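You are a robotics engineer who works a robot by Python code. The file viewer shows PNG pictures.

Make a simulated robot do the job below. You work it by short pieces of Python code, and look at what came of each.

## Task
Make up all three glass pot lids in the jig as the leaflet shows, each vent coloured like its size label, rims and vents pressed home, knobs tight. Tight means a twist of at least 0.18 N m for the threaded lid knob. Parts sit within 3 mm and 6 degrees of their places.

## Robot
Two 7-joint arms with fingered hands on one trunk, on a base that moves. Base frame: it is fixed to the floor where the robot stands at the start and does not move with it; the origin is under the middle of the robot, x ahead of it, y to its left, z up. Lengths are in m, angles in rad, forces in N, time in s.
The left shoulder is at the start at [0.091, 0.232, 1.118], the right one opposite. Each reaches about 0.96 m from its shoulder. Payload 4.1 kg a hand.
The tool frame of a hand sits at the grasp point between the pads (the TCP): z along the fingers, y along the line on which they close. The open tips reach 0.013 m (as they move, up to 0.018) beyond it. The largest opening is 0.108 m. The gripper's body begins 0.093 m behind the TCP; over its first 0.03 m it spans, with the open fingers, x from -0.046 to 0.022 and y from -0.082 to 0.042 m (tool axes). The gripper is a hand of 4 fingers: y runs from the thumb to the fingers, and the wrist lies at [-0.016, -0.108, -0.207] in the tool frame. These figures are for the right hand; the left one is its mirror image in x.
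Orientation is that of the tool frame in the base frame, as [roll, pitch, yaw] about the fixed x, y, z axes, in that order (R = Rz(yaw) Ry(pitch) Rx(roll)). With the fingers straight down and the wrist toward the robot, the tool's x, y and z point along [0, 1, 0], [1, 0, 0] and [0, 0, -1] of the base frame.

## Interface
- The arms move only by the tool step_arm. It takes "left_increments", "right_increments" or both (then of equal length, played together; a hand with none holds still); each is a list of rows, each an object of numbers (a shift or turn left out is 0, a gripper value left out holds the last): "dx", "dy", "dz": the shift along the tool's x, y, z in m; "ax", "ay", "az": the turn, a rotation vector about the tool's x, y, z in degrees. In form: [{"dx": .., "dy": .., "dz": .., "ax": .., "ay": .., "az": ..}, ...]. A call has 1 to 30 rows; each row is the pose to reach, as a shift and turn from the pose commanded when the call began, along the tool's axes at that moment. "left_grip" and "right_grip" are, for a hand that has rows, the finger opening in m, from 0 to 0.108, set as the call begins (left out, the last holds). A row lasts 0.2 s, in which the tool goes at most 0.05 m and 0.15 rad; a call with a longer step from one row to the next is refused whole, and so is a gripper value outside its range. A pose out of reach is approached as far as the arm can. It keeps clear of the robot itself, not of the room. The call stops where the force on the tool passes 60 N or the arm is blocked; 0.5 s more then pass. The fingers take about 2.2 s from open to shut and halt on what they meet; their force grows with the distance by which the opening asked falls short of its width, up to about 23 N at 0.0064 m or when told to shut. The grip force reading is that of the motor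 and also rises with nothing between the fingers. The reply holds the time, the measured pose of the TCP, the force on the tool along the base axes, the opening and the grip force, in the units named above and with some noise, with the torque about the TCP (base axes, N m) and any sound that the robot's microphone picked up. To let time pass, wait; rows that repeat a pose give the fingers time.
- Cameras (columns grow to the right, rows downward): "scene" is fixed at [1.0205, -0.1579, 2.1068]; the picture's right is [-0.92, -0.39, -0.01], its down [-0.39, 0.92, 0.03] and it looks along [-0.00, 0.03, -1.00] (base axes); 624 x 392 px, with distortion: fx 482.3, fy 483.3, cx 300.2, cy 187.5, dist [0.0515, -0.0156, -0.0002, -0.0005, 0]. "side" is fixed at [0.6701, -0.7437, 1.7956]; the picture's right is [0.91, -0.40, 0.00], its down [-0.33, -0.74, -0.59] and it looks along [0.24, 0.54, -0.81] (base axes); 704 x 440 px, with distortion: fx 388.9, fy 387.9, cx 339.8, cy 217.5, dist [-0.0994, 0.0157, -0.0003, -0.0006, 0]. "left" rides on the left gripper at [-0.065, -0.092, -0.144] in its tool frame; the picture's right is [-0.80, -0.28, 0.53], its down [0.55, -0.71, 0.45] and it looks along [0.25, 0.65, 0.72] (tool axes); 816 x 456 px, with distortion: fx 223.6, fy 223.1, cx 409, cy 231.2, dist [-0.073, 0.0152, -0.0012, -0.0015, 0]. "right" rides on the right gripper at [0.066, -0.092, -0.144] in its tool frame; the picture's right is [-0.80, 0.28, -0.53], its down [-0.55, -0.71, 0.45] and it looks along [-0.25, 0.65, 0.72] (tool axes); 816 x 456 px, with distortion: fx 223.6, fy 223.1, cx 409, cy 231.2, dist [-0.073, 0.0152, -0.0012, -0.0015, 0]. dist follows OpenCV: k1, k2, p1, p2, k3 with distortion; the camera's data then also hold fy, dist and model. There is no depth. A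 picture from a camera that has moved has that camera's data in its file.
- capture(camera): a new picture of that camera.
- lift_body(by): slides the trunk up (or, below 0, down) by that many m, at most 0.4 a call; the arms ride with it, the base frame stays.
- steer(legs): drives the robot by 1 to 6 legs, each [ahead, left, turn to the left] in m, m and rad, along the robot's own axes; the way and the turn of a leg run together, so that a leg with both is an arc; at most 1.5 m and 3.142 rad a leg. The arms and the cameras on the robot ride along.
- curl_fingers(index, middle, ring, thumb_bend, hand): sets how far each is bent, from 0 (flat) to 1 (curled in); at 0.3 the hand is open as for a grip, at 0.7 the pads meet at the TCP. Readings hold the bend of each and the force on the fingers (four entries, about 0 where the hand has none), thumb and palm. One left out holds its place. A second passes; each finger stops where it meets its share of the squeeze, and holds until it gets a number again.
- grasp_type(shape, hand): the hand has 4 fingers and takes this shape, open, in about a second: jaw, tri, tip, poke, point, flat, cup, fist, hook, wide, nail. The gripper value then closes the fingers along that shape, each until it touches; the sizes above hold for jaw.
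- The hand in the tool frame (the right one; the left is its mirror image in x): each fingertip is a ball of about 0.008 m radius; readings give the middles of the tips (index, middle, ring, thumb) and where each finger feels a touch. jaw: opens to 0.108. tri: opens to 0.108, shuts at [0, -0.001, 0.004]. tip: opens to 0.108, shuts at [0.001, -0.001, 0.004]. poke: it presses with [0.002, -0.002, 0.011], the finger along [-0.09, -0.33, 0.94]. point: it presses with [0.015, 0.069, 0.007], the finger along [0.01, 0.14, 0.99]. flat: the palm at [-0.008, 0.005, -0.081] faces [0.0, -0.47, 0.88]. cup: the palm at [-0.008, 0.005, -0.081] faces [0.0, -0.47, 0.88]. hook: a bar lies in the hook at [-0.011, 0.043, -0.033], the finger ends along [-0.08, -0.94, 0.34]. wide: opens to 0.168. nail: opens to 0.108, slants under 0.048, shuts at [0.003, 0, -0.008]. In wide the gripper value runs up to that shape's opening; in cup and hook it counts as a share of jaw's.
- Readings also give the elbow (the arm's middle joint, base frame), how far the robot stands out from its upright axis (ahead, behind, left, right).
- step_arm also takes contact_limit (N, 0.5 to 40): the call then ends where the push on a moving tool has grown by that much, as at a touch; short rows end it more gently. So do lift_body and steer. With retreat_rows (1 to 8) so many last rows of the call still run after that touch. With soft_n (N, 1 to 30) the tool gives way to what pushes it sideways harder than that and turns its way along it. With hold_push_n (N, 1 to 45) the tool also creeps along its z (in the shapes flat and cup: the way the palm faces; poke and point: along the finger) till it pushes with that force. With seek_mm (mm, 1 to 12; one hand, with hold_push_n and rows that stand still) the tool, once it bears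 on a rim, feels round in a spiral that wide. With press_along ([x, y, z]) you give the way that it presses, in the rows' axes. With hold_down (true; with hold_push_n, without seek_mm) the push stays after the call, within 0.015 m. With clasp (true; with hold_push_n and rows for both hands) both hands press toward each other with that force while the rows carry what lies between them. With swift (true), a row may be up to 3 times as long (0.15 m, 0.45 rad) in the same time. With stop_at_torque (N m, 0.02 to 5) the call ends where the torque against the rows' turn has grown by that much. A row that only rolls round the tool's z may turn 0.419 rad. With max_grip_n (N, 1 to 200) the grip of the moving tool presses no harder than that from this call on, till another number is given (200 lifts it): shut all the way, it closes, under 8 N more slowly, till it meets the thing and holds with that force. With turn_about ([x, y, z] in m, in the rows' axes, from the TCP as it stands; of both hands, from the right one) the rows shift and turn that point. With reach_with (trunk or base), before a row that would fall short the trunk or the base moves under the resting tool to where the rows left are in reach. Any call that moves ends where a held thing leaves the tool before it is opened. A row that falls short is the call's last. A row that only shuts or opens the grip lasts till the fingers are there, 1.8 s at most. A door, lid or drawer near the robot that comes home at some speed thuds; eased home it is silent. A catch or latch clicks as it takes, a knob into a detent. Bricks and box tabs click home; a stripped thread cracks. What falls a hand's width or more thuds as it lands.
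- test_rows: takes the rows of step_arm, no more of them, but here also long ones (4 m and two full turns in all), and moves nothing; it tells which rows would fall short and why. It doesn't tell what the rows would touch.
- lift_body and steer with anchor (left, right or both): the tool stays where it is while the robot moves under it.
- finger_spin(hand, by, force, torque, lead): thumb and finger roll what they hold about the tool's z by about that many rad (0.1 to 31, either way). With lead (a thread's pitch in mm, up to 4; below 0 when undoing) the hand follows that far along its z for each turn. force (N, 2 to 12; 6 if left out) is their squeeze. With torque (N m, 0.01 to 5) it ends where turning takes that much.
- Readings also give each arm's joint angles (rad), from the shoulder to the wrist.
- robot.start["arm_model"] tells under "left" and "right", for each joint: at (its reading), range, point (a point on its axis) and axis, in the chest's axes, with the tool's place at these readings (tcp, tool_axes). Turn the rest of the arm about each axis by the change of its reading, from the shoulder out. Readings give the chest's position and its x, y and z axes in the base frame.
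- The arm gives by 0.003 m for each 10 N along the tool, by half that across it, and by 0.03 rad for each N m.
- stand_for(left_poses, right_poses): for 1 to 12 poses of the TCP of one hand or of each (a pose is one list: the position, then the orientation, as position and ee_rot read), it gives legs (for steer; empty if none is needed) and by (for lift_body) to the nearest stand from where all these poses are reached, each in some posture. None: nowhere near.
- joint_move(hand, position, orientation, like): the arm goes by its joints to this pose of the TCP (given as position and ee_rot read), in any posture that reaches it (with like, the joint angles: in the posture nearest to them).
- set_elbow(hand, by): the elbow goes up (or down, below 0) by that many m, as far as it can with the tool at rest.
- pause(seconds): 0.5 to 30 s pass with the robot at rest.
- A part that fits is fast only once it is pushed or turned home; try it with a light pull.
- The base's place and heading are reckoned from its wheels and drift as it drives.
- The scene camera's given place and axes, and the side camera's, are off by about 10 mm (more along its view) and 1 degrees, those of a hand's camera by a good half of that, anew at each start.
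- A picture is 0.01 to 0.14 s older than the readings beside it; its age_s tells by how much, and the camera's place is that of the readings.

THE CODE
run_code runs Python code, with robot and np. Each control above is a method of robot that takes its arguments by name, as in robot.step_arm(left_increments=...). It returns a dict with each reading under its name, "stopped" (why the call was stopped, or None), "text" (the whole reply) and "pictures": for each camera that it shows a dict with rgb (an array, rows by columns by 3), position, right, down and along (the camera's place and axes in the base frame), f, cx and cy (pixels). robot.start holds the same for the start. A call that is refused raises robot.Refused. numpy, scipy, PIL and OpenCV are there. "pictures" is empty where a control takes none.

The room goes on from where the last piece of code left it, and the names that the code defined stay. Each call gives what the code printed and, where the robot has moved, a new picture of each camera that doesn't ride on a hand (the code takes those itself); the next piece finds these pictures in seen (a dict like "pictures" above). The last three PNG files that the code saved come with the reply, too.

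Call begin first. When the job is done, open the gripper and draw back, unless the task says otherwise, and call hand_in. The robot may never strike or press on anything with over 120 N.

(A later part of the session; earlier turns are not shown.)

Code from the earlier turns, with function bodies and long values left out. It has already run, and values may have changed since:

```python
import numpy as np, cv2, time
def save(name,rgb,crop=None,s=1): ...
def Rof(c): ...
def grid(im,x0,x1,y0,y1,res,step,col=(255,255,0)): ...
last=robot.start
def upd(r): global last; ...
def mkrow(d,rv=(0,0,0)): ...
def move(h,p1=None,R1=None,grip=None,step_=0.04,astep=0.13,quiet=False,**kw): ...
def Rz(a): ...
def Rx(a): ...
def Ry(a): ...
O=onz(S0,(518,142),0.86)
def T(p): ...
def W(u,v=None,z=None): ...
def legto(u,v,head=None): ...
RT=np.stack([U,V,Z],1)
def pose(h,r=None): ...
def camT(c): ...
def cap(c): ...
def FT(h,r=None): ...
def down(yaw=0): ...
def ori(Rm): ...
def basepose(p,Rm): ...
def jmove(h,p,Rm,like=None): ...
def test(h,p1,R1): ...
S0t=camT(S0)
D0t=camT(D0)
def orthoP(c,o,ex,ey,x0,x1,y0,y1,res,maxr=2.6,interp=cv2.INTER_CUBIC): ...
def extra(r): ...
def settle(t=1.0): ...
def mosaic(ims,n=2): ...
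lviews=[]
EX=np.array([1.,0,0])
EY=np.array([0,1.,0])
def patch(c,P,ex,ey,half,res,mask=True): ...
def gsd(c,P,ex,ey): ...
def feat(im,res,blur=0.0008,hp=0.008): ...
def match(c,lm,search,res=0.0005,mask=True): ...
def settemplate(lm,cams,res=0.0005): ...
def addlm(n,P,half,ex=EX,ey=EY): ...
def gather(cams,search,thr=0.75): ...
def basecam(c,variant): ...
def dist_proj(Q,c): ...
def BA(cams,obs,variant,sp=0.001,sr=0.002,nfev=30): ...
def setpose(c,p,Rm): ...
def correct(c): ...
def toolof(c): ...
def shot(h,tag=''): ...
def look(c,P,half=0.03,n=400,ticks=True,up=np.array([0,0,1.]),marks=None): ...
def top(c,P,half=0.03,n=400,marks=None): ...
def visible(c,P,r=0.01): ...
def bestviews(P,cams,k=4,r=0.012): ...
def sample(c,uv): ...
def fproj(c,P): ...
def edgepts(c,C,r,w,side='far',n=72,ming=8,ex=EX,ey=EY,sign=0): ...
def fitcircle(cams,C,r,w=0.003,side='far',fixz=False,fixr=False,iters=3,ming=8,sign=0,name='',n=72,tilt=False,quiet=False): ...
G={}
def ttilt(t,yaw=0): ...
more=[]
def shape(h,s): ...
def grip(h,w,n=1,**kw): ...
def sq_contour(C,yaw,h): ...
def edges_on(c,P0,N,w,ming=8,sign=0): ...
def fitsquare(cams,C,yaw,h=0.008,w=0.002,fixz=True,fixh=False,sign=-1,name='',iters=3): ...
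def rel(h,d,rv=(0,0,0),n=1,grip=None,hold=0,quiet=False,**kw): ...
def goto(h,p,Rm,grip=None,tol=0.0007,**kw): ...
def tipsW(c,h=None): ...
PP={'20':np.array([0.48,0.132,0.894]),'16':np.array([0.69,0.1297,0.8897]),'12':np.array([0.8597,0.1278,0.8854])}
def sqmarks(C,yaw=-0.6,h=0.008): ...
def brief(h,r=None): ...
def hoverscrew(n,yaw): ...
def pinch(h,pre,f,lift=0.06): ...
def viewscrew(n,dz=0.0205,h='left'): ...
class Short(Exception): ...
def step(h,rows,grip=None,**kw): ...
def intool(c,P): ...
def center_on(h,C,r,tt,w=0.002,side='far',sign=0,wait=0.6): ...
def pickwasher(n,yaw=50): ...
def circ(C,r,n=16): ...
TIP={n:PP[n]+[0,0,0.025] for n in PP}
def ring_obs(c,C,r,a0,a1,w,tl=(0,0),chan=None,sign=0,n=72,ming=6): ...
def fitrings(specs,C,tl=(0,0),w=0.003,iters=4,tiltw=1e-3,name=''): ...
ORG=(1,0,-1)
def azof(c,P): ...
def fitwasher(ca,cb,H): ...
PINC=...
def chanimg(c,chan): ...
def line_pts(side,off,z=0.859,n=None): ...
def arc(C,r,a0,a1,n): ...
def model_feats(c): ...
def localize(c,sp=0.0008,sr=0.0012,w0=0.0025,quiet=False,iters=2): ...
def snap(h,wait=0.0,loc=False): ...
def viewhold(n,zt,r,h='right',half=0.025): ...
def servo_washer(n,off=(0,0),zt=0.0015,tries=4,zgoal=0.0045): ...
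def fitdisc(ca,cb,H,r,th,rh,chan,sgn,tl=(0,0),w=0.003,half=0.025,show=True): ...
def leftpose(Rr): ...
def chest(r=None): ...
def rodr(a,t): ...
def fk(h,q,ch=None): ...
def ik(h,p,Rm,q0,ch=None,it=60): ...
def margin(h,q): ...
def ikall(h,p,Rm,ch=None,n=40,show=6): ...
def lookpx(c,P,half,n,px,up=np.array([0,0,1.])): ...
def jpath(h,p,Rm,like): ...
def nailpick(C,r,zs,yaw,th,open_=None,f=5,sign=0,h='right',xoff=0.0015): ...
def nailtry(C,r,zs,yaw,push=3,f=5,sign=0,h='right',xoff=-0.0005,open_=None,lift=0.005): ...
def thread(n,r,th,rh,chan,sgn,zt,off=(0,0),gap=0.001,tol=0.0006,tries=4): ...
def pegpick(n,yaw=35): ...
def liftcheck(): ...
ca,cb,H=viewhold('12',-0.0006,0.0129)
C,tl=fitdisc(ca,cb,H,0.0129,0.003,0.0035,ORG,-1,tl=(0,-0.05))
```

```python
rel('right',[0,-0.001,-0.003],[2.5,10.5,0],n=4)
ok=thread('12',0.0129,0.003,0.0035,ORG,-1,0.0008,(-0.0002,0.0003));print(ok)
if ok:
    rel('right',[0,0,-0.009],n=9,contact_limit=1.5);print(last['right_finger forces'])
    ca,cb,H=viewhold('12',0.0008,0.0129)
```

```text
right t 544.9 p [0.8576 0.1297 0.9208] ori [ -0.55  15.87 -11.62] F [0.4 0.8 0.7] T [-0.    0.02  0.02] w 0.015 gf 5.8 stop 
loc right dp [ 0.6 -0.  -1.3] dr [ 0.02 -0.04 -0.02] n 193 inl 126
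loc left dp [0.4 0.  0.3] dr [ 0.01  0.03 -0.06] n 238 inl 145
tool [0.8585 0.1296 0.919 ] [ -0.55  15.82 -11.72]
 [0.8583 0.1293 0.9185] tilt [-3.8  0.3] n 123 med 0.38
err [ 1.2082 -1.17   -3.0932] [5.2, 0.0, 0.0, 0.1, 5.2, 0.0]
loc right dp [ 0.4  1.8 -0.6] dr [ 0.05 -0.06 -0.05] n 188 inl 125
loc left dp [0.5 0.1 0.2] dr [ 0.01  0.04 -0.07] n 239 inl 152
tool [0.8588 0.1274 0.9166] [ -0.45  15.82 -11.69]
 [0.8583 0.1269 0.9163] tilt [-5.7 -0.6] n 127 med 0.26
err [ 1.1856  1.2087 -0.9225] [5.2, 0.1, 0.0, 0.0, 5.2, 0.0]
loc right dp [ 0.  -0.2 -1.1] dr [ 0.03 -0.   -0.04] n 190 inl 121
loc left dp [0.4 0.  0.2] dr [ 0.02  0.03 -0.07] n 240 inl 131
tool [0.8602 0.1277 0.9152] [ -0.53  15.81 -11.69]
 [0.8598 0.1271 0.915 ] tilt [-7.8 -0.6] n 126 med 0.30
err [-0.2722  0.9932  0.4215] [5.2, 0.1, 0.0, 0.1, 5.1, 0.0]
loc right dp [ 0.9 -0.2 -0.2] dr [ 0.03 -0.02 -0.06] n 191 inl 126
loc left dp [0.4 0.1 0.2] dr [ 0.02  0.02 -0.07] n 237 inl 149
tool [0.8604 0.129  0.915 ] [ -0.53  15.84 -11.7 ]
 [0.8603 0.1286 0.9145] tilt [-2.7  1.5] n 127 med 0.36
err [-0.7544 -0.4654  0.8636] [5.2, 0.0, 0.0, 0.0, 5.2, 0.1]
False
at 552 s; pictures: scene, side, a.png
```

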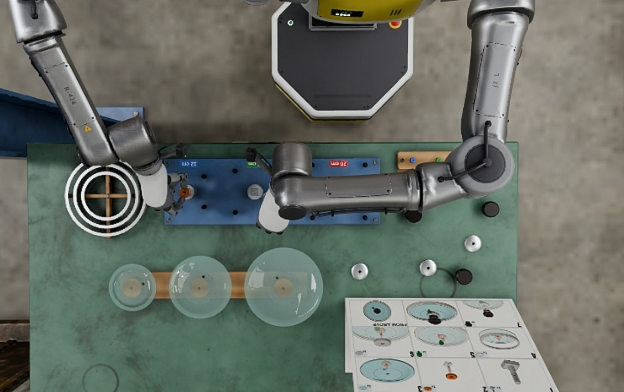

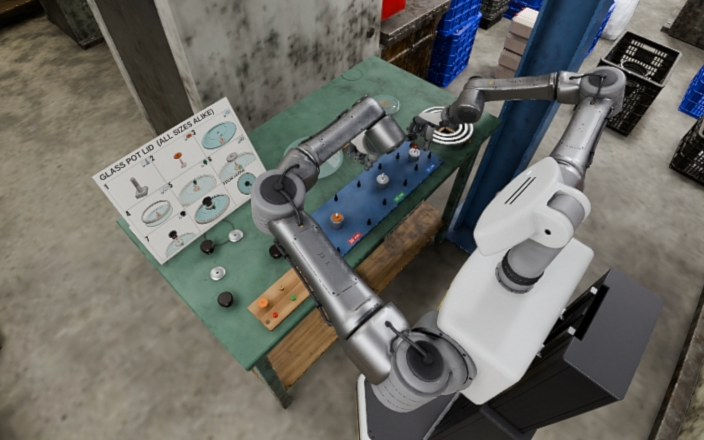

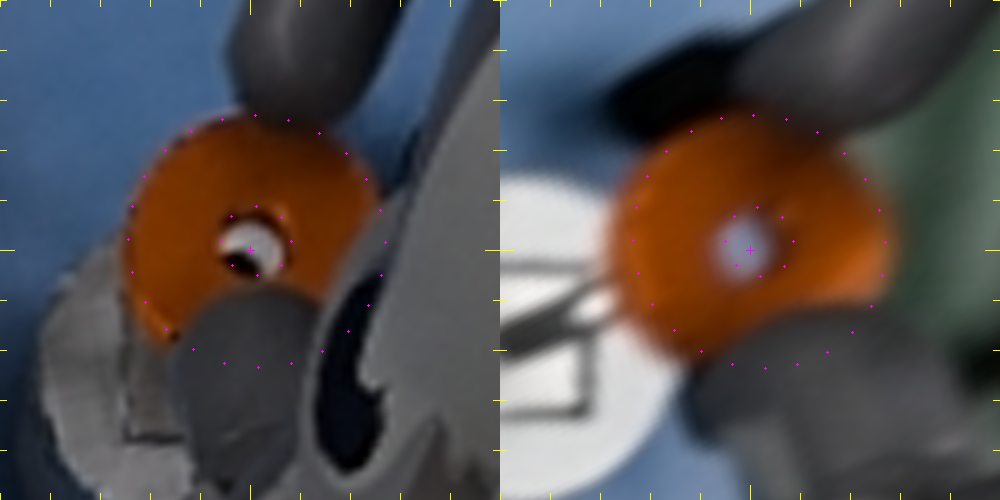

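```python
rel('right',[0,0,-0.008],n=10,contact_limit=1.5);print(last['right_finger forces'])
ca,cb,H=viewhold('12',0.0008,0.0129)
```

```text
right t 554.2 p [0.86   0.1293 0.909 ] ori [ -0.55  15.87 -11.62] F [-0.8 -0.2 -0.9] T [0.03 0.01 0.01] w 0.015 gf 6.0 stop 
[5.4, 0.1, 0.0, 0.0, 5.2, 0.0]
loc right dp [-0.2 -0.5 -0.2] dr [ 0.01 -0.04 -0.06] n 191 inl 112
loc left dp [0.5 0.1 0.3] dr [ 0.02  0.03 -0.07] n 233 inl 137
tool [0.8598 0.1283 0.9086] [ -0.52  15.84 -11.7 ]
at 555 s; pictures: scene, side, a.png
```

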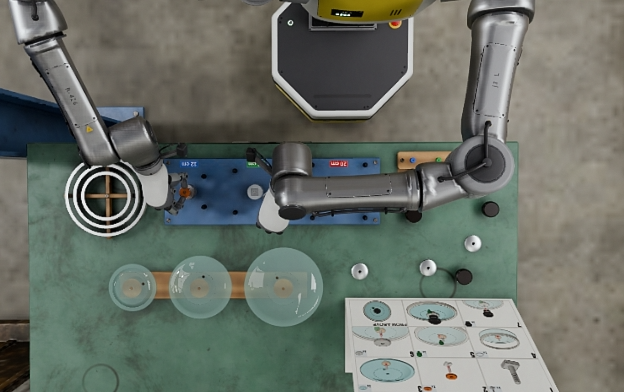

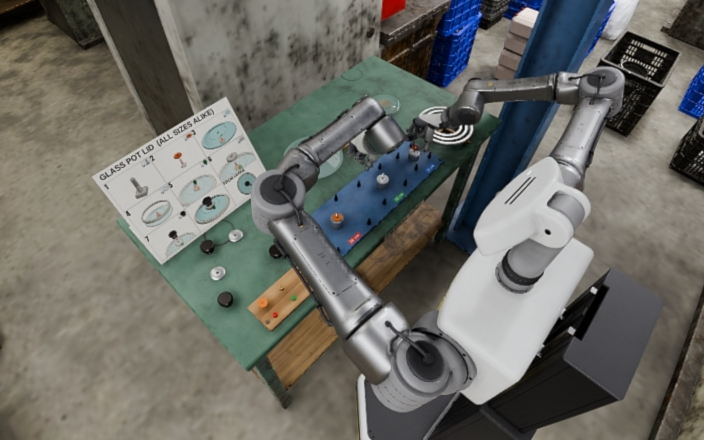

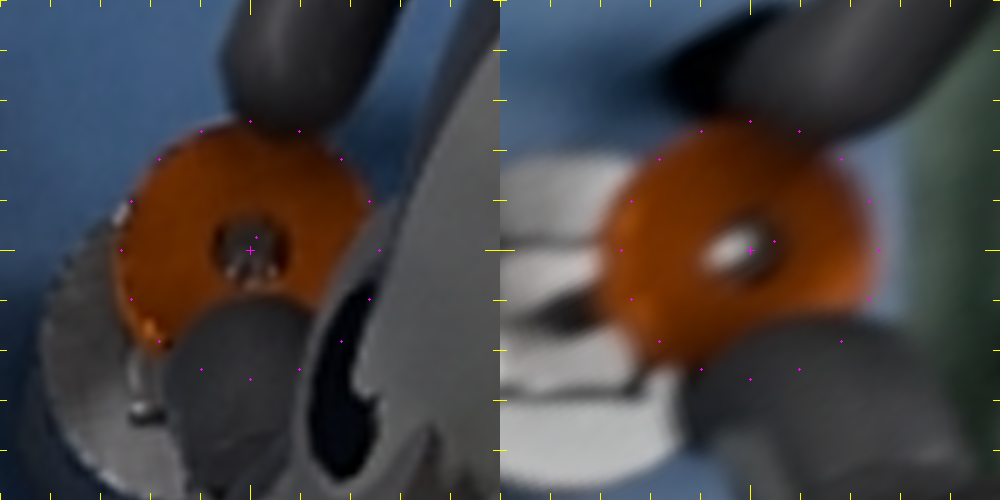

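```python
try: rel('right',[0,0,-0.015],n=10,contact_limit=2)
except Short as e: print(e)
grip('right',0.036,3);rel('right',[0,0,0.06],n=4)
cb=snap('left',0.5);save('a.png',look(cb,PP['12']+[0,0,0.008],0.03,400))
move('left',[0.3,0.2,1.02],down(-15),quiet=True);move('left',[-0.08,0.2,1.04],down(0),quiet=True)
move('right',[0.6,0.13,0.98],down(10),quiet=True);print(last['right_joint angles'])
print(test('right',[0.165,0.105,0.86],down(38))[:200])
pegpick('w0',38)
```

```text
right t 557.3 p [0.8587 0.1284 0.8911] ori [ -0.44  15.87 -11.62] F [1.  0.4 0. ] T [ 0.02 -0.04  0.  ] w 0.0161 gf 5.9 stop 
right t 560.5 p [0.8597 0.1286 0.9524] ori [ -0.44  15.87 -11.62] F [-0.3  0.5  0.1] T [ 0.    0.   -0.01] w 0.0347 gf 0.1 stop 
[1.545, 1.293, -1.309, 2.19, -1.927, 1.19, -1.965]
every row is in reach
right fingertips at the last pose, as now bent (base frame): [[0.642, -0.272, 0.866], [0.673, -0.276, 0.911], [0.685, -0.263, 0.919], [0.688, -0.295, 0.868]]
centre [0.1657 0.1049 0.8649] offset [  3.3342  -0.3002 -25.1558]
centre [0.1658 0.1059 0.8649] offset [-0.9556 -1.6905 -6.7258]
centre [0.1657 0.1046 0.8649] offset [ 0.1828 -1.2567 -0.345 ]
centre [0.1666 0.105  0.8649] offset [1.1798 0.6774 1.1113]
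centre [0.1647 0.1061 0.8649] offset [-1.0458  0.5069 -2.011 ]
centre [0.1653 0.1046 0.8649] offset [-0.1669 -1.5546  0.9538]
centre [0.1647 0.1055 0.8649] offset [-0.2639  0.0166 -0.8187]
right t 584.0 p [0.1662 0.1023 0.8627] ori [ 0.26 -0.06 38.06] F [-0.4 -0.2  1.3] T [-0.01  0.04  0.03] w 0.0177 gf 6.2 stop 
[4.8, 0.1, 0.1, 0.0, 5.0, 0.0] [[-0.0007, 0.0134, -0.0009], None, None, [-0.004, -0.0108, -0.0016]]
right t 584.7 p [0.1651 0.105  0.8657] ori [ 0.26 -0.06 38.06] F [ 0.1 -0.8 -0.3] T [-0.01  0.01 -0.02] w 0.0176 gf 6.1 stop 
0.0176 [4.8, 0.0, 0.0, 0.0, 4.9, 0.1] [[-0.0021, 0.013, -0.0015], None, None, [-0.004, -0.012, -0.0002]]
at 586 s; pictures: scene, side, a.png, b.png
```

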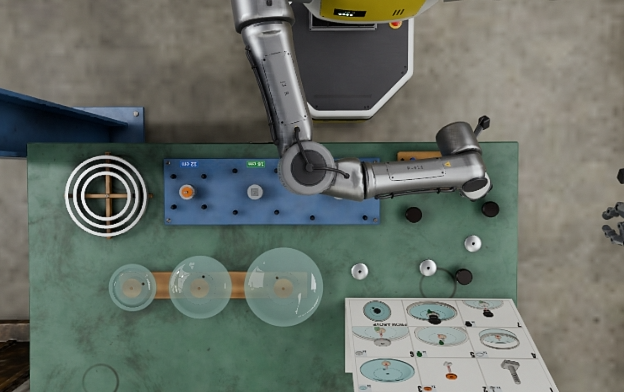

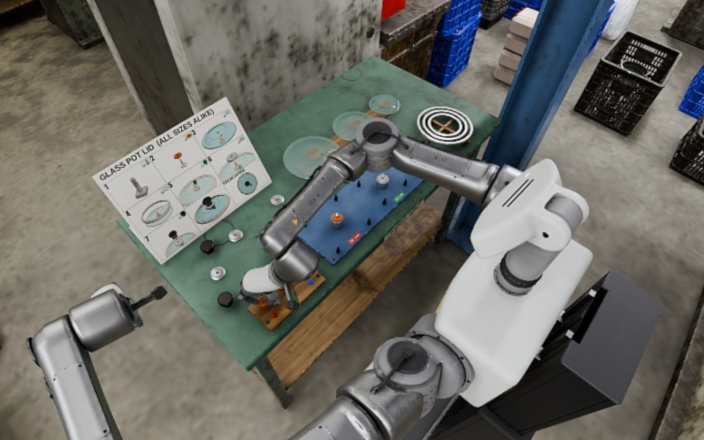

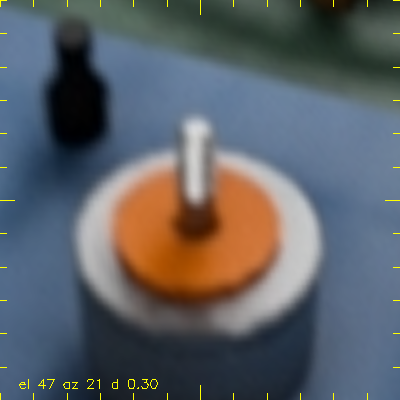

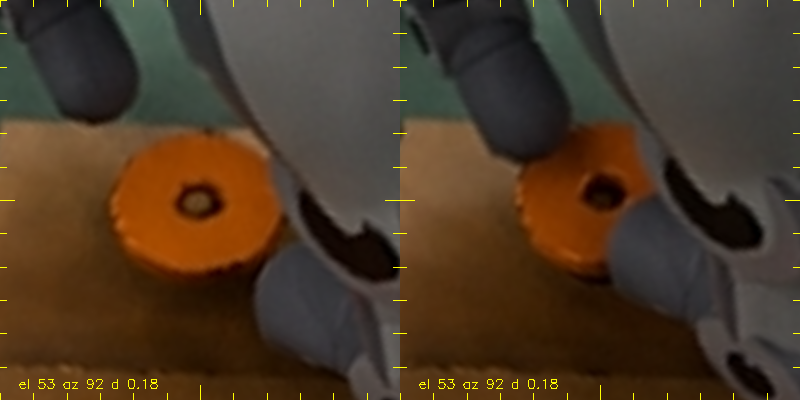

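```python
liftcheck()
move('right',[0.68,0.13,0.95],down(0),step_=0.025,quiet=True);print(last['right_joint angles'])
move('left',[0.3,0.22,1.0],down(-15),quiet=True)
move('left',[0.47,0.22,0.98],down(-20),quiet=True)
move('right',TIP['16']+[0,0,0.012],Ry(8)@down(0),step_=0.008)
ca,cb,H=viewhold('16',-0.001,0.0129)
C,tl=fitdisc(ca,cb,H,0.0129,0.003,0.0035,ORG,-1);print((C-TIP['16'])*1000,intool(ca,C),last['right_finger forces'])
```

```text
0.0176 [4.8, 0.0, 0.0, 0.1, 4.8, 0.1] [[-0.0025, 0.0127, -0.0008], None, None, [-0.0044, -0.0104, -0.0012]] None
0.0176 [4.8, 0.0, 0.0, 0.1, 4.9, 0.0] [[-0.002, 0.0129, -0.0005], None, None, [-0.0035, -0.0108, -0.0009]] None
[1.464, 1.471, -1.363, 2.215, -1.995, 1.131, -1.934]
right t 602.8 p [0.6884 0.1304 0.9245] ori [-0.09  8.37 -0.22] F [ 0.7 -0.3 -0.2] T [0.   0.01 0.03] w 0.0159 gf 5.9 stop 
loc right dp [-0.3 -0.4  0.7] dr [ 0.01  0.01 -0.01] n 235 inl 145
loc left dp [ 0.3  0.4 -0.4] dr [0.01 0.04 0.  ] n 157 inl 102
tool [0.6884 0.1298 0.9253] [-0.01  8.34 -0.21]
 [0.6898 0.1305 0.9256] tilt [-3.1 -5.3] n 130 med 0.30
[-0.2212  0.7554 10.8964] [-0.0013  0.0006 -0.0005] [5.1, 0.0, 0.0, 0.1, 5.2, 0.0]
at 603 s; pictures: scene, side, a.png
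```

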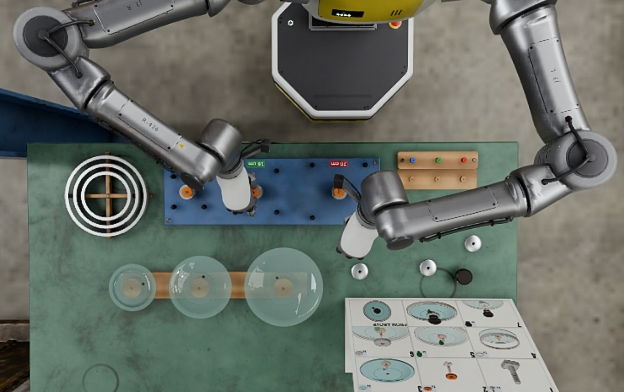

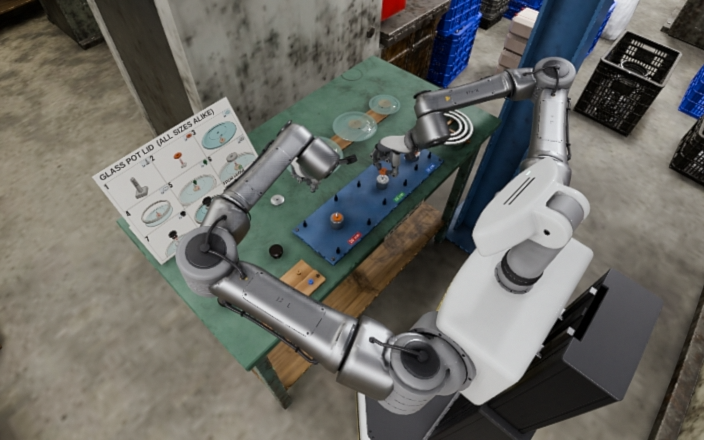

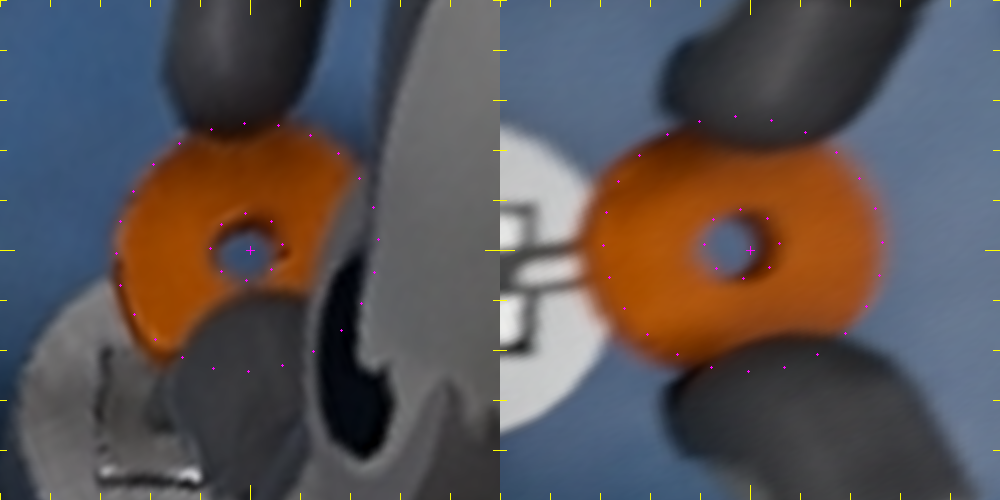

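```python
rel('right',[0.0003,-0.0005,-0.004],[2.0,6.5,0],n=4)
ok=thread('16',0.0129,0.003,0.0035,ORG,-1,-0.0004,(0.0002,0.0002),tol=0.0008,tries=5);print(ok)
rel('right',[0,0,-0.010],n=10,contact_limit=1.5);print(last['right_finger forces'])
ca,cb,H=viewhold('16',-0.0004,0.0129)
```

```text
right t 604.7 p [0.6887 0.1312 0.9204] ori [ 2.1  14.67  0.24] F [ 0.9 -0.6  0. ] T [-0.02  0.01  0.02] w 0.0159 gf 5.7 stop 
loc right dp [-0.1 -0.1  0.4] dr [ 0.01 -0.03  0.01] n 218 inl 152
loc left dp [ 0.4  0.4 -0.5] dr [-0.01  0.05  0.02] n 170 inl 100
tool [0.6891 0.1304 0.9202] [ 2.12 14.62  0.25]
 [0.6906 0.1311 0.9201] tilt [1.1 0.7] n 131 med 0.30
err [-0.4088 -1.2445 -0.3591] [4.7, 0.0, 0.1, 0.0, 4.8, 0.1]
loc right dp [ 0.3  0.7 -0.2] dr [ 0.06 -0.01 -0.01] n 221 inl 158
loc left dp [ 0.3  0.4 -0.4] dr [-0.01  0.03  0.02] n 170 inl 105
tool [0.6893 0.1286 0.9201] [ 2.15 14.63  0.26]
 [0.6906 0.1295 0.9205] tilt [-1.5 -1.1] n 129 med 0.29
err [-0.4394  0.3803 -0.7551] [4.6, 0.0, 0.1, 0.0, 4.6, 0.0]
True
right t 609.5 p [0.6888 0.127  0.9092] ori [ 2.1  14.67  0.24] F [-0.7  0.5  0.2] T [0.02 0.   0.  ] w 0.017 gf 6.1 stop 
[5.4, 0.1, 0.1, 0.0, 5.3, 0.0]
loc right dp [-0.2  0.4  0.3] dr [ 0.02 -0.03 -0.02] n 214 inl 145
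loc left dp [ 0.3  0.4 -0.3] dr [-0.    0.01  0.03] n 155 inl 90
tool [0.6892 0.1275 0.9097] [ 2.14 14.61  0.26]
at 610 s; pictures: scene, side, a.png
```

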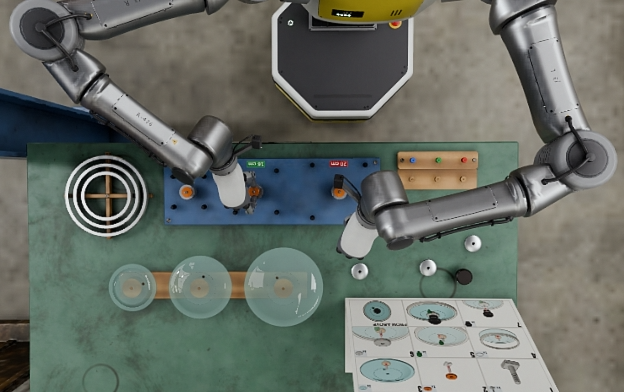

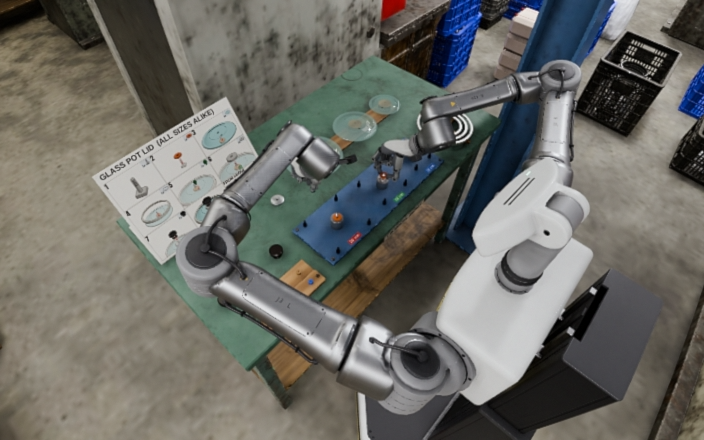

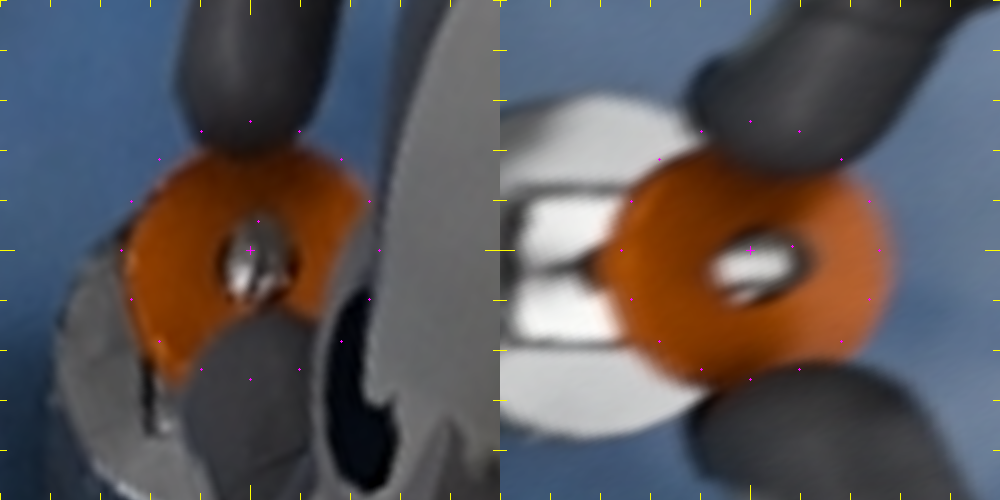

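```python
try: rel('right',[-0.0004,0.0014,-0.013],n=10,contact_limit=2)
except Short as e: print(e)
grip('right',0.036,3);rel('right',[0,0,0.06],n=4)
move('left',[0.25,0.2,1.02],down(-15),quiet=True)
ims=[];chk={}
for n,p,yw in (('12',[0.93,0.21,0.965],-10),('16',[0.80,0.21,0.965],5),('20',[0.60,0.21,0.965],15)):
    move('right',p,down(yw),quiet=True);c=snap('right',0.7,True);chk[n]=c
    q=fitcircle([c],PP[n]+[0,0,0.004],0.0129,0.002,fixr=True,fixz=True,name=n)
    ims.append(look(c,PP[n]+[0,0,0.008],0.028,420))
save('a.png',mosaic(ims,3))
```

```text
right t 612.6 p [0.6886 0.1296 0.897 ] ori [ 2.1  14.67  0.24] F [0.6 0.2 0.3] T [ 0.01 -0.03  0.01] w 0.0171 gf 6.0 stop 
right t 615.6 p [0.6883 0.129  0.9561] ori [ 2.04 14.55  0.24] F [-0.1  0.   0. ] T [-0.02 -0.05  0.  ] w 0.0354 gf 0.1 stop 
loc right dp [-0.  -0.7 -0.2] dr [-0.02 -0.01 -0.03] n 108 inl 84
12 [0.859  0.1279 0.8894] r 0.0129 views 1 n 72 med 0.16 mm tilt 
loc right dp [-0.6  0.3 -0.4] dr [ 0.02  0.03 -0.02] n 165 inl 144
16 [0.6897 0.1304 0.8937] r 0.0129 views 1 n 45 med 0.18 mm tilt 
loc right dp [ 0.1 -0.3  1.7] dr [-0.01  0.05  0.01] n 153 inl 110
20 [0.4803 0.1316 0.898 ] r 0.0129 views 1 n 43 med 0.07 mm tilt
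at 625 s; pictures: scene, side, a.png
```

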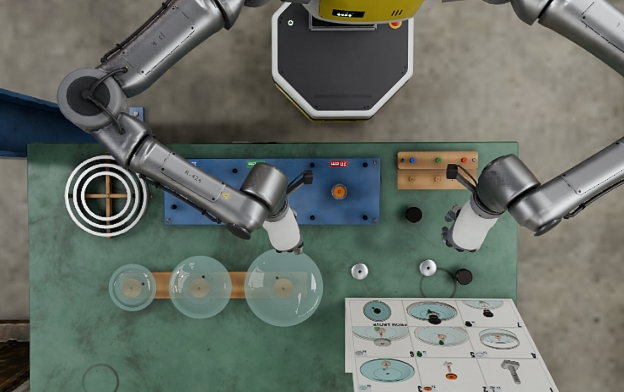

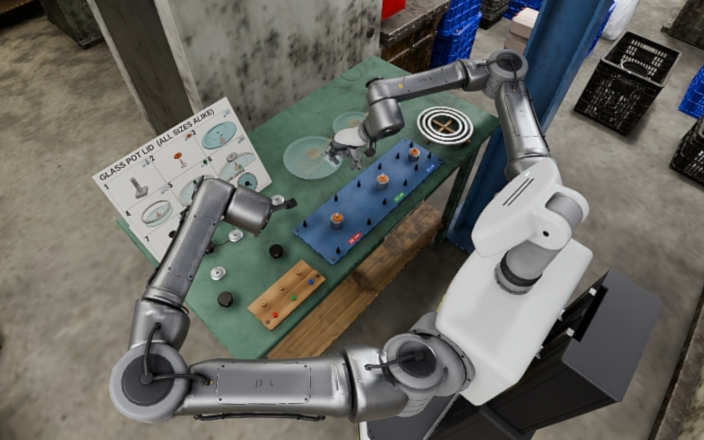

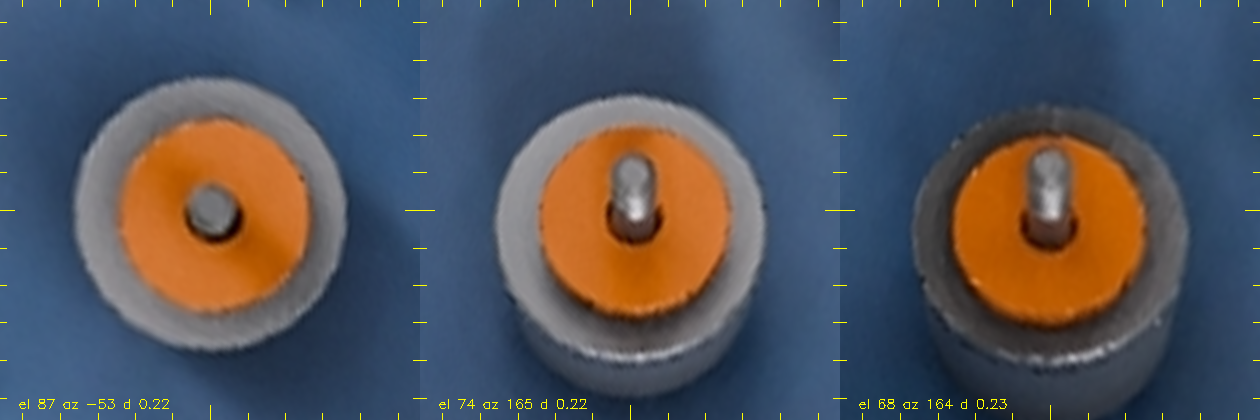

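```python
B=(0.9,1.8,-0.5,0.3,0.0018)
ims=[grid(orthoP(c,[0,0,z],EX,EY,*B),*B,0.1) for c,z in((S0t,0.0),(S0t,0.85),(D0t,0.0),(more[0],0.3),(more[2],0.85),(lviews[4],0.0))]
save('a.png',mosaic(ims,3))
```

```text
at 625 s; pictures: a.png
```

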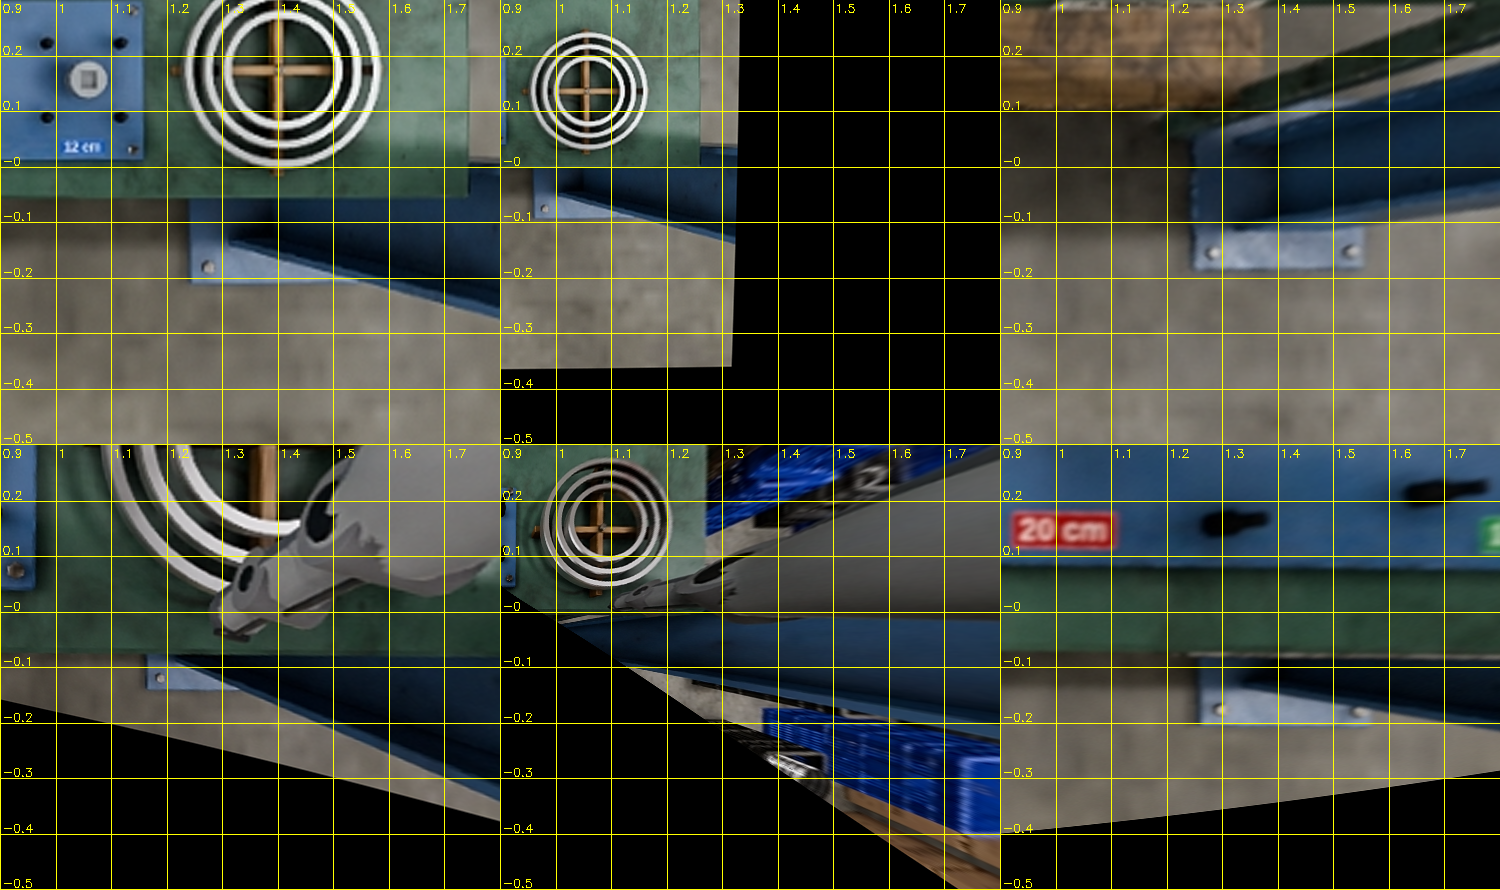

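```python
def cradle(C,Rr,phi,alpha,a,zc):
    """C centre, Rr radius of the fingertip centres, phi frame turn, alpha tilt, a half span of the tips, zc height of the tip centres"""
    out={}
    for h,s in(('right',1),('left',-1)):
        Rm=Rz(phi)@Ry(s*alpha)@down(0)
        mid=np.array([C[0],C[1],zc])+Rz(phi)@np.array([s*np.sqrt(Rr**2-a*a),0,0])
        out[h]=(mid-Rm@np.array([-s*0.002,0,0.0035]),Rm)
    return out
def bestq(h,p,Rm,ch):
    best=None
    for q0 in([1.5,1.2,-1.2,1.9,-1.8,1.2,-2.1],[1.9,1.0,-1.8,1.8,-1.4,1.0,-2.0],[1.1,0.8,-0.8,1.8,-2.2,1.2,-1.8],[1.8,1.6,-1.9,1.9,-2.0,0.8,-1.8]):
        q,pts=ik(h,p,Rm,q0,ch,it=30)
        if q is None: continue
        m=min(margin(h,q),q[1]+0.1,q[3]-0.4)
        if best is None or m>best[0]: best=(m,q,pts)
    return best
def chestat(u,v,hd,z=1.13): return np.array([u,v,z]),Rz(90+hd)
TASKS=dict(g20=([0.622,0.37],0.1,30),p20=(PP['20'],0.1,30),g16=([0.832,0.368],0.08,30),p16=(PP['16'],0.08,30),g12=([1.002,0.365],0.06,30),p12=(PP['12'],0.06,30),rim=([1.068,0.135],0.11,12))
t=time.time()
for base in((0.42,-0.386,0),(0.6,-0.39,0),(0.55,-0.40,-20)):
    ch=chestat(*base);print('base',base)
    for k,(C,Rr,al) in TASKS.items():
        s=''
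        for phi in(0,-25,-45):
            cp=cradle(C,Rr,phi,al,Rr*0.45,0.87);b=[bestq(h,*cp[h],ch) for h in('left','right')]
            s+='  phi %d: '%phi+' '.join('----' if x is None else '%.2f'%x[0] for x in b)+(' el(%.2f,%.2f)'%tuple(b[1][2][3][:2]) if b[1] else '')
        print(k,s)
print(time.time()-t)
```

```text
base (0.42, -0.386, 0)
g20   phi 0: 0.55 0.11 el(0.93,-0.05)  phi -25: ---- 0.79 el(0.96,-0.07)  phi -45: ---- 0.53 el(0.90,-0.02)
p20   phi 0: 0.34 0.34 el(0.98,-0.13)  phi -25: 0.70 0.05 el(0.95,-0.09)  phi -45: ---- 0.03 el(0.78,0.05)
g16   phi 0: ---- ----  phi -25: ---- 0.41 el(1.00,-0.14)  phi -45: ---- 0.79 el(1.00,-0.13)
p16   phi 0: 0.46 0.25 el(1.04,-0.25)  phi -25: 0.53 0.25 el(1.04,-0.26)  phi -45: 0.25 0.03 el(1.03,-0.23)
g12   phi 0: ---- ----  phi -25: ---- ----  phi -45: ---- 0.59 el(1.01,-0.16)
p12   phi 0: -0.00 ----  phi -25: 0.06 ----  phi -45: -0.03 0.35 el(1.02,-0.29)
rim   phi 0: ---- ----  phi -25: ---- ----  phi -45: ---- 0.44 el(1.02,-0.31)
base (0.6, -0.39, 0)
g20   phi 0: 0.83 0.66 el(1.04,0.01)  phi -25: ---- 0.62 el(0.99,0.04)  phi -45: ---- 0.63 el(0.94,0.05)
p20   phi 0: 0.41 0.40 el(1.02,0.00)  phi -25: 0.03 0.31 el(0.86,0.07)  phi -45: ---- 0.38 el(0.76,0.06)
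g16   phi 0: 0.43 0.06 el(1.11,-0.06)  phi -25: ---- 0.85 el(1.14,-0.07)  phi -45: ---- 0.56 el(1.08,-0.03)
p16   phi 0: 0.38 0.36 el(1.17,-0.14)  phi -25: 0.70 0.08 el(1.14,-0.11)  phi -45: 0.06 0.05 el(0.99,0.03)
g12   phi 0: ---- ----  phi -25: ---- 0.51 el(1.17,-0.13)  phi -45: ---- 0.75 el(1.17,-0.12)
p12   phi 0: 0.44 0.46 el(1.21,-0.24)  phi -25: 0.52 0.23 el(1.21,-0.24)  phi -45: 0.30 0.05 el(1.20,-0.20)
rim   phi 0: -0.11 ----  phi -25: -0.05 0.62 el(1.20,-0.30)  phi -45: -0.17 0.47 el(1.20,-0.30)
base (0.55, -0.4, -20)
g20   phi 0: 0.90 0.11 el(0.94,-0.05)  phi -25: ---- 0.58 el(0.96,-0.05)  phi -45: ---- 0.51 el(0.93,-0.04)
p20   phi 0: 0.17 0.60 el(1.00,-0.08)  phi -25: ---- 0.46 el(0.89,-0.04)  phi -45: ---- 0.29 el(0.85,-0.02)
g16   phi 0: 0.82 ----  phi -25: 0.25 0.65 el(1.05,-0.13)  phi -45: ---- 0.78 el(1.04,-0.10)
p16   phi 0: 0.20 0.70 el(1.11,-0.21)  phi -25: 0.49 0.38 el(1.11,-0.21)  phi -45: 0.29 0.29 el(1.01,-0.09)
g12   phi 0: 0.18 ----  phi -25: ---- 0.05 el(1.06,-0.13)  phi -45: ---- 0.63 el(1.08,-0.16)
p12   phi 0: 0.51 0.19 el(1.15,-0.29)  phi -25: 0.61 0.57 el(1.16,-0.31)  phi -45: 0.64 0.36 el(1.15,-0.29)
rim   phi 0: 0.19 ----  phi -25: 0.29 0.38 el(1.18,-0.35)  phi -45: 0.26 0.78 el(1.18,-0.36)
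3.571138381958008
at 625 s; pictures: none, as the robot has not moved
```

```python
TASKS=dict(g20=([0.622,0.37],0.1,25),p20=(PP['20'],0.1,25),g16=([0.832,0.368],0.08,25),p16=(PP['16'],0.08,25),g12=([1.002,0.365],0.06,25),p12=(PP['12'],0.06,25),rim=([1.068,0.135],0.11,12))
for base in((0.62,-0.39,-10),(0.60,-0.39,-15),(0.63,-0.38,-20)):
    ch=chestat(*base,z=1.12);print('base',base)
    for k,(C,Rr,al) in TASKS.items():
        s=''
        for phi in(10,0,-10,-20,-30,-45):
            cp=cradle(C,Rr,phi,al,Rr*0.45,0.87);b=[bestq(h,*cp[h],ch) for h in('left','right')]
            s+=' | %d: '%phi+' '.join('----' if x is None else '%.2f'%x[0] for x in b)
        print(k,s)
```

```text
base (0.62, -0.39, -10)
g20  | 10: 0.76 0.15 | 0: 0.91 0.61 | -10: 0.45 0.71 | -20: 0.05 0.70 | -30: ---- 0.67 | -45: ---- 0.58
p20  | 10: 0.16 0.66 | 0: 0.30 0.57 | -10: 0.44 0.54 | -20: 0.17 0.49 | -30: ---- 0.40 | -45: ---- 0.25
g16  | 10: 0.70 ---- | 0: 0.72 0.10 | -10: 0.70 0.53 | -20: 0.40 0.91 | -30: ---- 0.77 | -45: ---- 0.71
p16  | 10: 0.17 0.58 | 0: 0.23 0.45 | -10: 0.33 0.34 | -20: 0.45 0.26 | -30: 0.58 0.23 | -45: 0.19 0.25
g12  | 10: 0.17 ---- | 0: 0.17 ---- | -10: 0.04 ---- | -20: ---- 0.38 | -30: ---- 0.81 | -45: ---- 0.74
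p12  | 10: 0.58 0.27 | 0: 0.59 0.58 | -10: 0.58 0.46 | -20: 0.65 0.35 | -30: 0.77 0.26 | -45: 0.57 0.17
rim  | 10: 0.10 ---- | 0: 0.17 ---- | -10: 0.22 0.12 | -20: 0.25 0.54 | -30: 0.26 0.65 | -45: 0.23 0.49
base (0.6, -0.39, -15)
g20  | 10: 0.73 ---- | 0: 0.95 0.46 | -10: 0.55 0.62 | -20: 0.13 0.62 | -30: ---- 0.59 | -45: ---- 0.51
p20  | 10: 0.08 0.61 | 0: 0.22 0.59 | -10: 0.37 0.54 | -20: 0.21 0.46 | -30: ---- 0.37 | -45: ---- 0.23
g16  | 10: 0.77 ---- | 0: 0.80 ---- | -10: 0.77 0.38 | -20: 0.50 0.80 | -30: 0.06 0.79 | -45: ---- 0.75
p16  | 10: 0.14 0.66 | 0: 0.19 0.53 | -10: 0.28 0.42 | -20: 0.39 0.32 | -30: 0.52 0.28 | -45: 0.28 0.28
g12  | 10: 0.26 ---- | 0: 0.25 ---- | -10: 0.15 ---- | -20: -0.11 0.24 | -30: ---- 0.67 | -45: ---- 0.78
p12  | 10: 0.57 0.18 | 0: 0.57 0.58 | -10: 0.57 0.55 | -20: 0.62 0.44 | -30: 0.75 0.34 | -45: 0.70 0.24
rim  | 10: 0.15 ---- | 0: 0.22 ---- | -10: 0.27 0.04 | -20: 0.31 0.43 | -30: 0.32 0.75 | -45: 0.30 0.58
base (0.63, -0.38, -20)
g20  | 10: 0.73 ---- | 0: 0.88 0.42 | -10: 0.53 0.45 | -20: 0.12 0.45 | -30: ---- 0.43 | -45: ---- 0.35
p20  | 10: 0.05 0.44 | 0: 0.21 0.42 | -10: 0.36 0.38 | -20: ---- 0.31 | -30: ---- 0.22 | -45: ---- 0.08
g16  | 10: 0.72 ---- | 0: 0.79 ---- | -10: 0.89 0.44 | -20: 0.61 0.76 | -30: 0.17 0.76 | -45: ---- 0.72
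p16  | 10: ---- 0.70 | 0: 0.07 0.56 | -10: 0.17 0.45 | -20: 0.29 0.38 | -30: 0.41 0.34 | -45: 0.26 0.36
g12  | 10: 0.51 ---- | 0: 0.55 ---- | -10: 0.52 ---- | -20: 0.39 0.33 | -30: 0.18 0.68 | -45: ---- 0.79
p12  | 10: 0.41 0.27 | 0: 0.40 0.67 | -10: 0.42 0.55 | -20: 0.48 0.44 | -30: 0.57 0.34 | -45: 0.75 0.27
rim  | 10: 0.32 ---- | 0: 0.39 ---- | -10: 0.45 0.16 | -20: 0.49 0.61 | -30: 0.52 0.70 | -45: 0.51 0.54
at 625 s; pictures: none, as the robot has not moved
```

```python
shape('right','tip')
move('right',[0.60,0.18,1.03],down(10),grip=0.08,quiet=True);move('left',[0.24,0.18,1.03],down(-10),grip=0.08,quiet=True)
def baseT():
    x,y,h=last['robot x, y, heading'];p=RT.T@(np.array([x,y,0])-O);return p[0],p[1],np.degrees(h-np.arctan2(RT[1,0],RT[0,0]))-90
def drive(u,v,hd):
    u0,v0,h0=baseT();a=np.radians(h0+90);d=np.array([u-u0,v-v0])
    leg=[float(d@[np.cos(a),np.sin(a)]),float(d@[-np.sin(a),np.cos(a)]),0.0]
    legs=[leg]+([[0.0,0.0,float(np.radians(hd-h0))]] if abs(hd-h0)>0.5 else [])
    r=upd(robot.steer(legs=legs));print(r['stopped'],baseT(),extra(r))
print(baseT())
drive(0.61,-0.385,-15)
print(T(last['right_elbow']));brief('left');brief('right')
cr=snap('right',1.5);cl=snap('left')
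mk=lambda z:np.array([[*P[:2],z] for P in PINC])
save('a.png',mosaic([top(cr,PP['16'],0.1,600,marks=np.r_[mk(0.882),circ(PP['16'],0.0187)]),top(cl,PP['20'],0.1,600,marks=np.r_[mk(0.882),circ(PP['20'],0.0187)])]))
```

```text
(np.float64(0.4215532268508645), np.float64(-0.39090525956925815), np.float64(-0.6975679338717242))
None (np.float64(0.6077885342775696), np.float64(-0.37959949698194706), np.float64(-14.50585079652457)) []
[ 1.1858 -0.1957  1.2675]
left t 630.8 p [0.5666 0.2118 1.0294] ori [  0.09  -0.17 -23.43] F [-0.4  0.4 -0.4] T [-0.02 -0.01 -0.03] w 0.0844 gf 0.0 stop 
right t 630.8 p [0.9205 0.1272 1.0308] ori [ 0.09  0.11 -3.65] F [-0.6  0.2  0.5] T [-0.   -0.01  0.02] w 0.0804 gf 0.2 stop
at 632 s; pictures: scene, side, a.png
```

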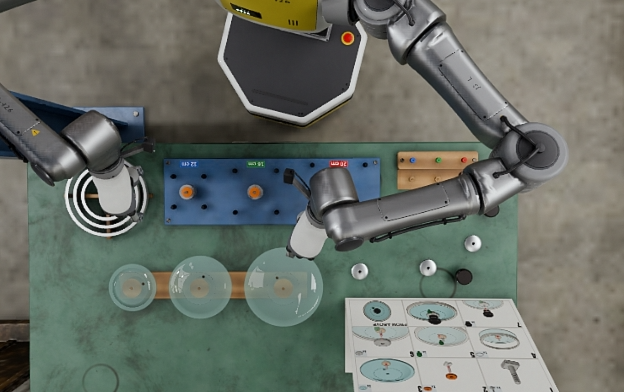

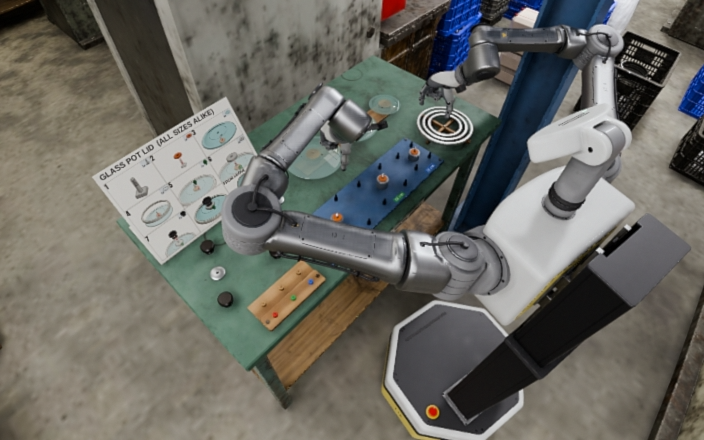

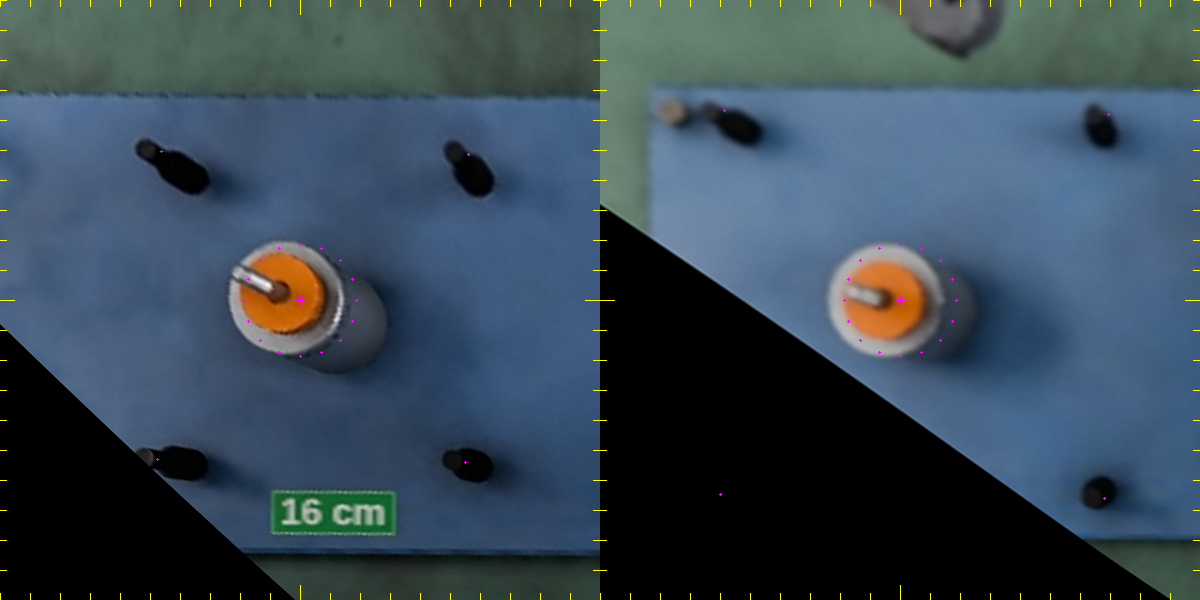

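```python
def shiftframe(du,dv,dth,pivot):
    """true = Rz(dth)(p-pivot)+pivot+(du,dv)"""
    global O,RT
    Rr=Rz(dth);pv=np.array([pivot[0],pivot[1],0]);t=pv-Rr@pv+[du,dv,0]
    RTn=RT@Rr.T;O=O-RTn@t;RT=RTn
def T(p): return (np.array(p,float)-O)@RT
def relocal(poses,w0=0.003):
    A=[];B=[]
    for h,p,Rm in poses:
        if p is not None: move(h,p,Rm,quiet=True)
        c=snap(h,1.0);p0=c['position'].copy();R0_=Rof(c)
        localize(c,sp=0.003,sr=0.004,w0=w0,iters=3)
        Rr=Rof(c)@R0_.T
        for P in([0.45,0.13,0.87],[0.9,0.13,0.87]):
            P=np.array(P)*0.4+0.6*np.array([p0[0],0.13,0.87]);B.append(P);A.append(Rr.T@(P-c['position'])+p0)
    A=np.array(A)[:,:2];B=np.array(B)[:,:2];a=A-A.mean(0);b=B-B.mean(0)
    th=np.degrees(np.arctan2((a[:,0]*b[:,1]-a[:,1]*b[:,0]).sum(),(a*b).sum()));d=B.mean(0)-A.mean(0)
    print('shift',d*1000,'turn',th,'res',np.abs(b-a@Rz(th)[:2,:2].T).mean()*1000);shiftframe(d[0],d[1],th,A.mean(0))
shiftframe(0.0047,-0.0003,0,[0.6,0.13])
relocal([('right',None,None),('left',None,None),('right',[0.86,0.13,1.0],down(0)),('left',[0.42,0.13,1.0],down(-20)),('right',[0.72,0.15,1.0],down(10)),('left',[0.38,0.17,1.02],down(-10))])
```

```text
loc right dp [-0.7 -0.6 -0.1] dr [-0.07 -0.01 -0.24] n 208 inl 158
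loc left dp [-0.8 -0.3 -0.8] dr [-0.03 -0.07 -0.28] n 262 inl 152
loc right dp [-1.1 -1.  -0.8] dr [ 0.14  0.02 -0.24] n 224 inl 171
loc left dp [-0.6  0.5 -0.1] dr [ 0.05  0.02 -0.27] n 276 inl 159
loc right dp [-0.  -0.9 -0.3] dr [ 0.02  0.09 -0.24] n 252 inl 180
loc left dp [-0.2  2.1 -0. ] dr [ 0.   -0.   -0.21] n 200 inl 127
shift [-0.2741 -0.0271] turn -0.30688331727995377 res 0.3725405667768333
at 644 s; pictures: scene, side
```

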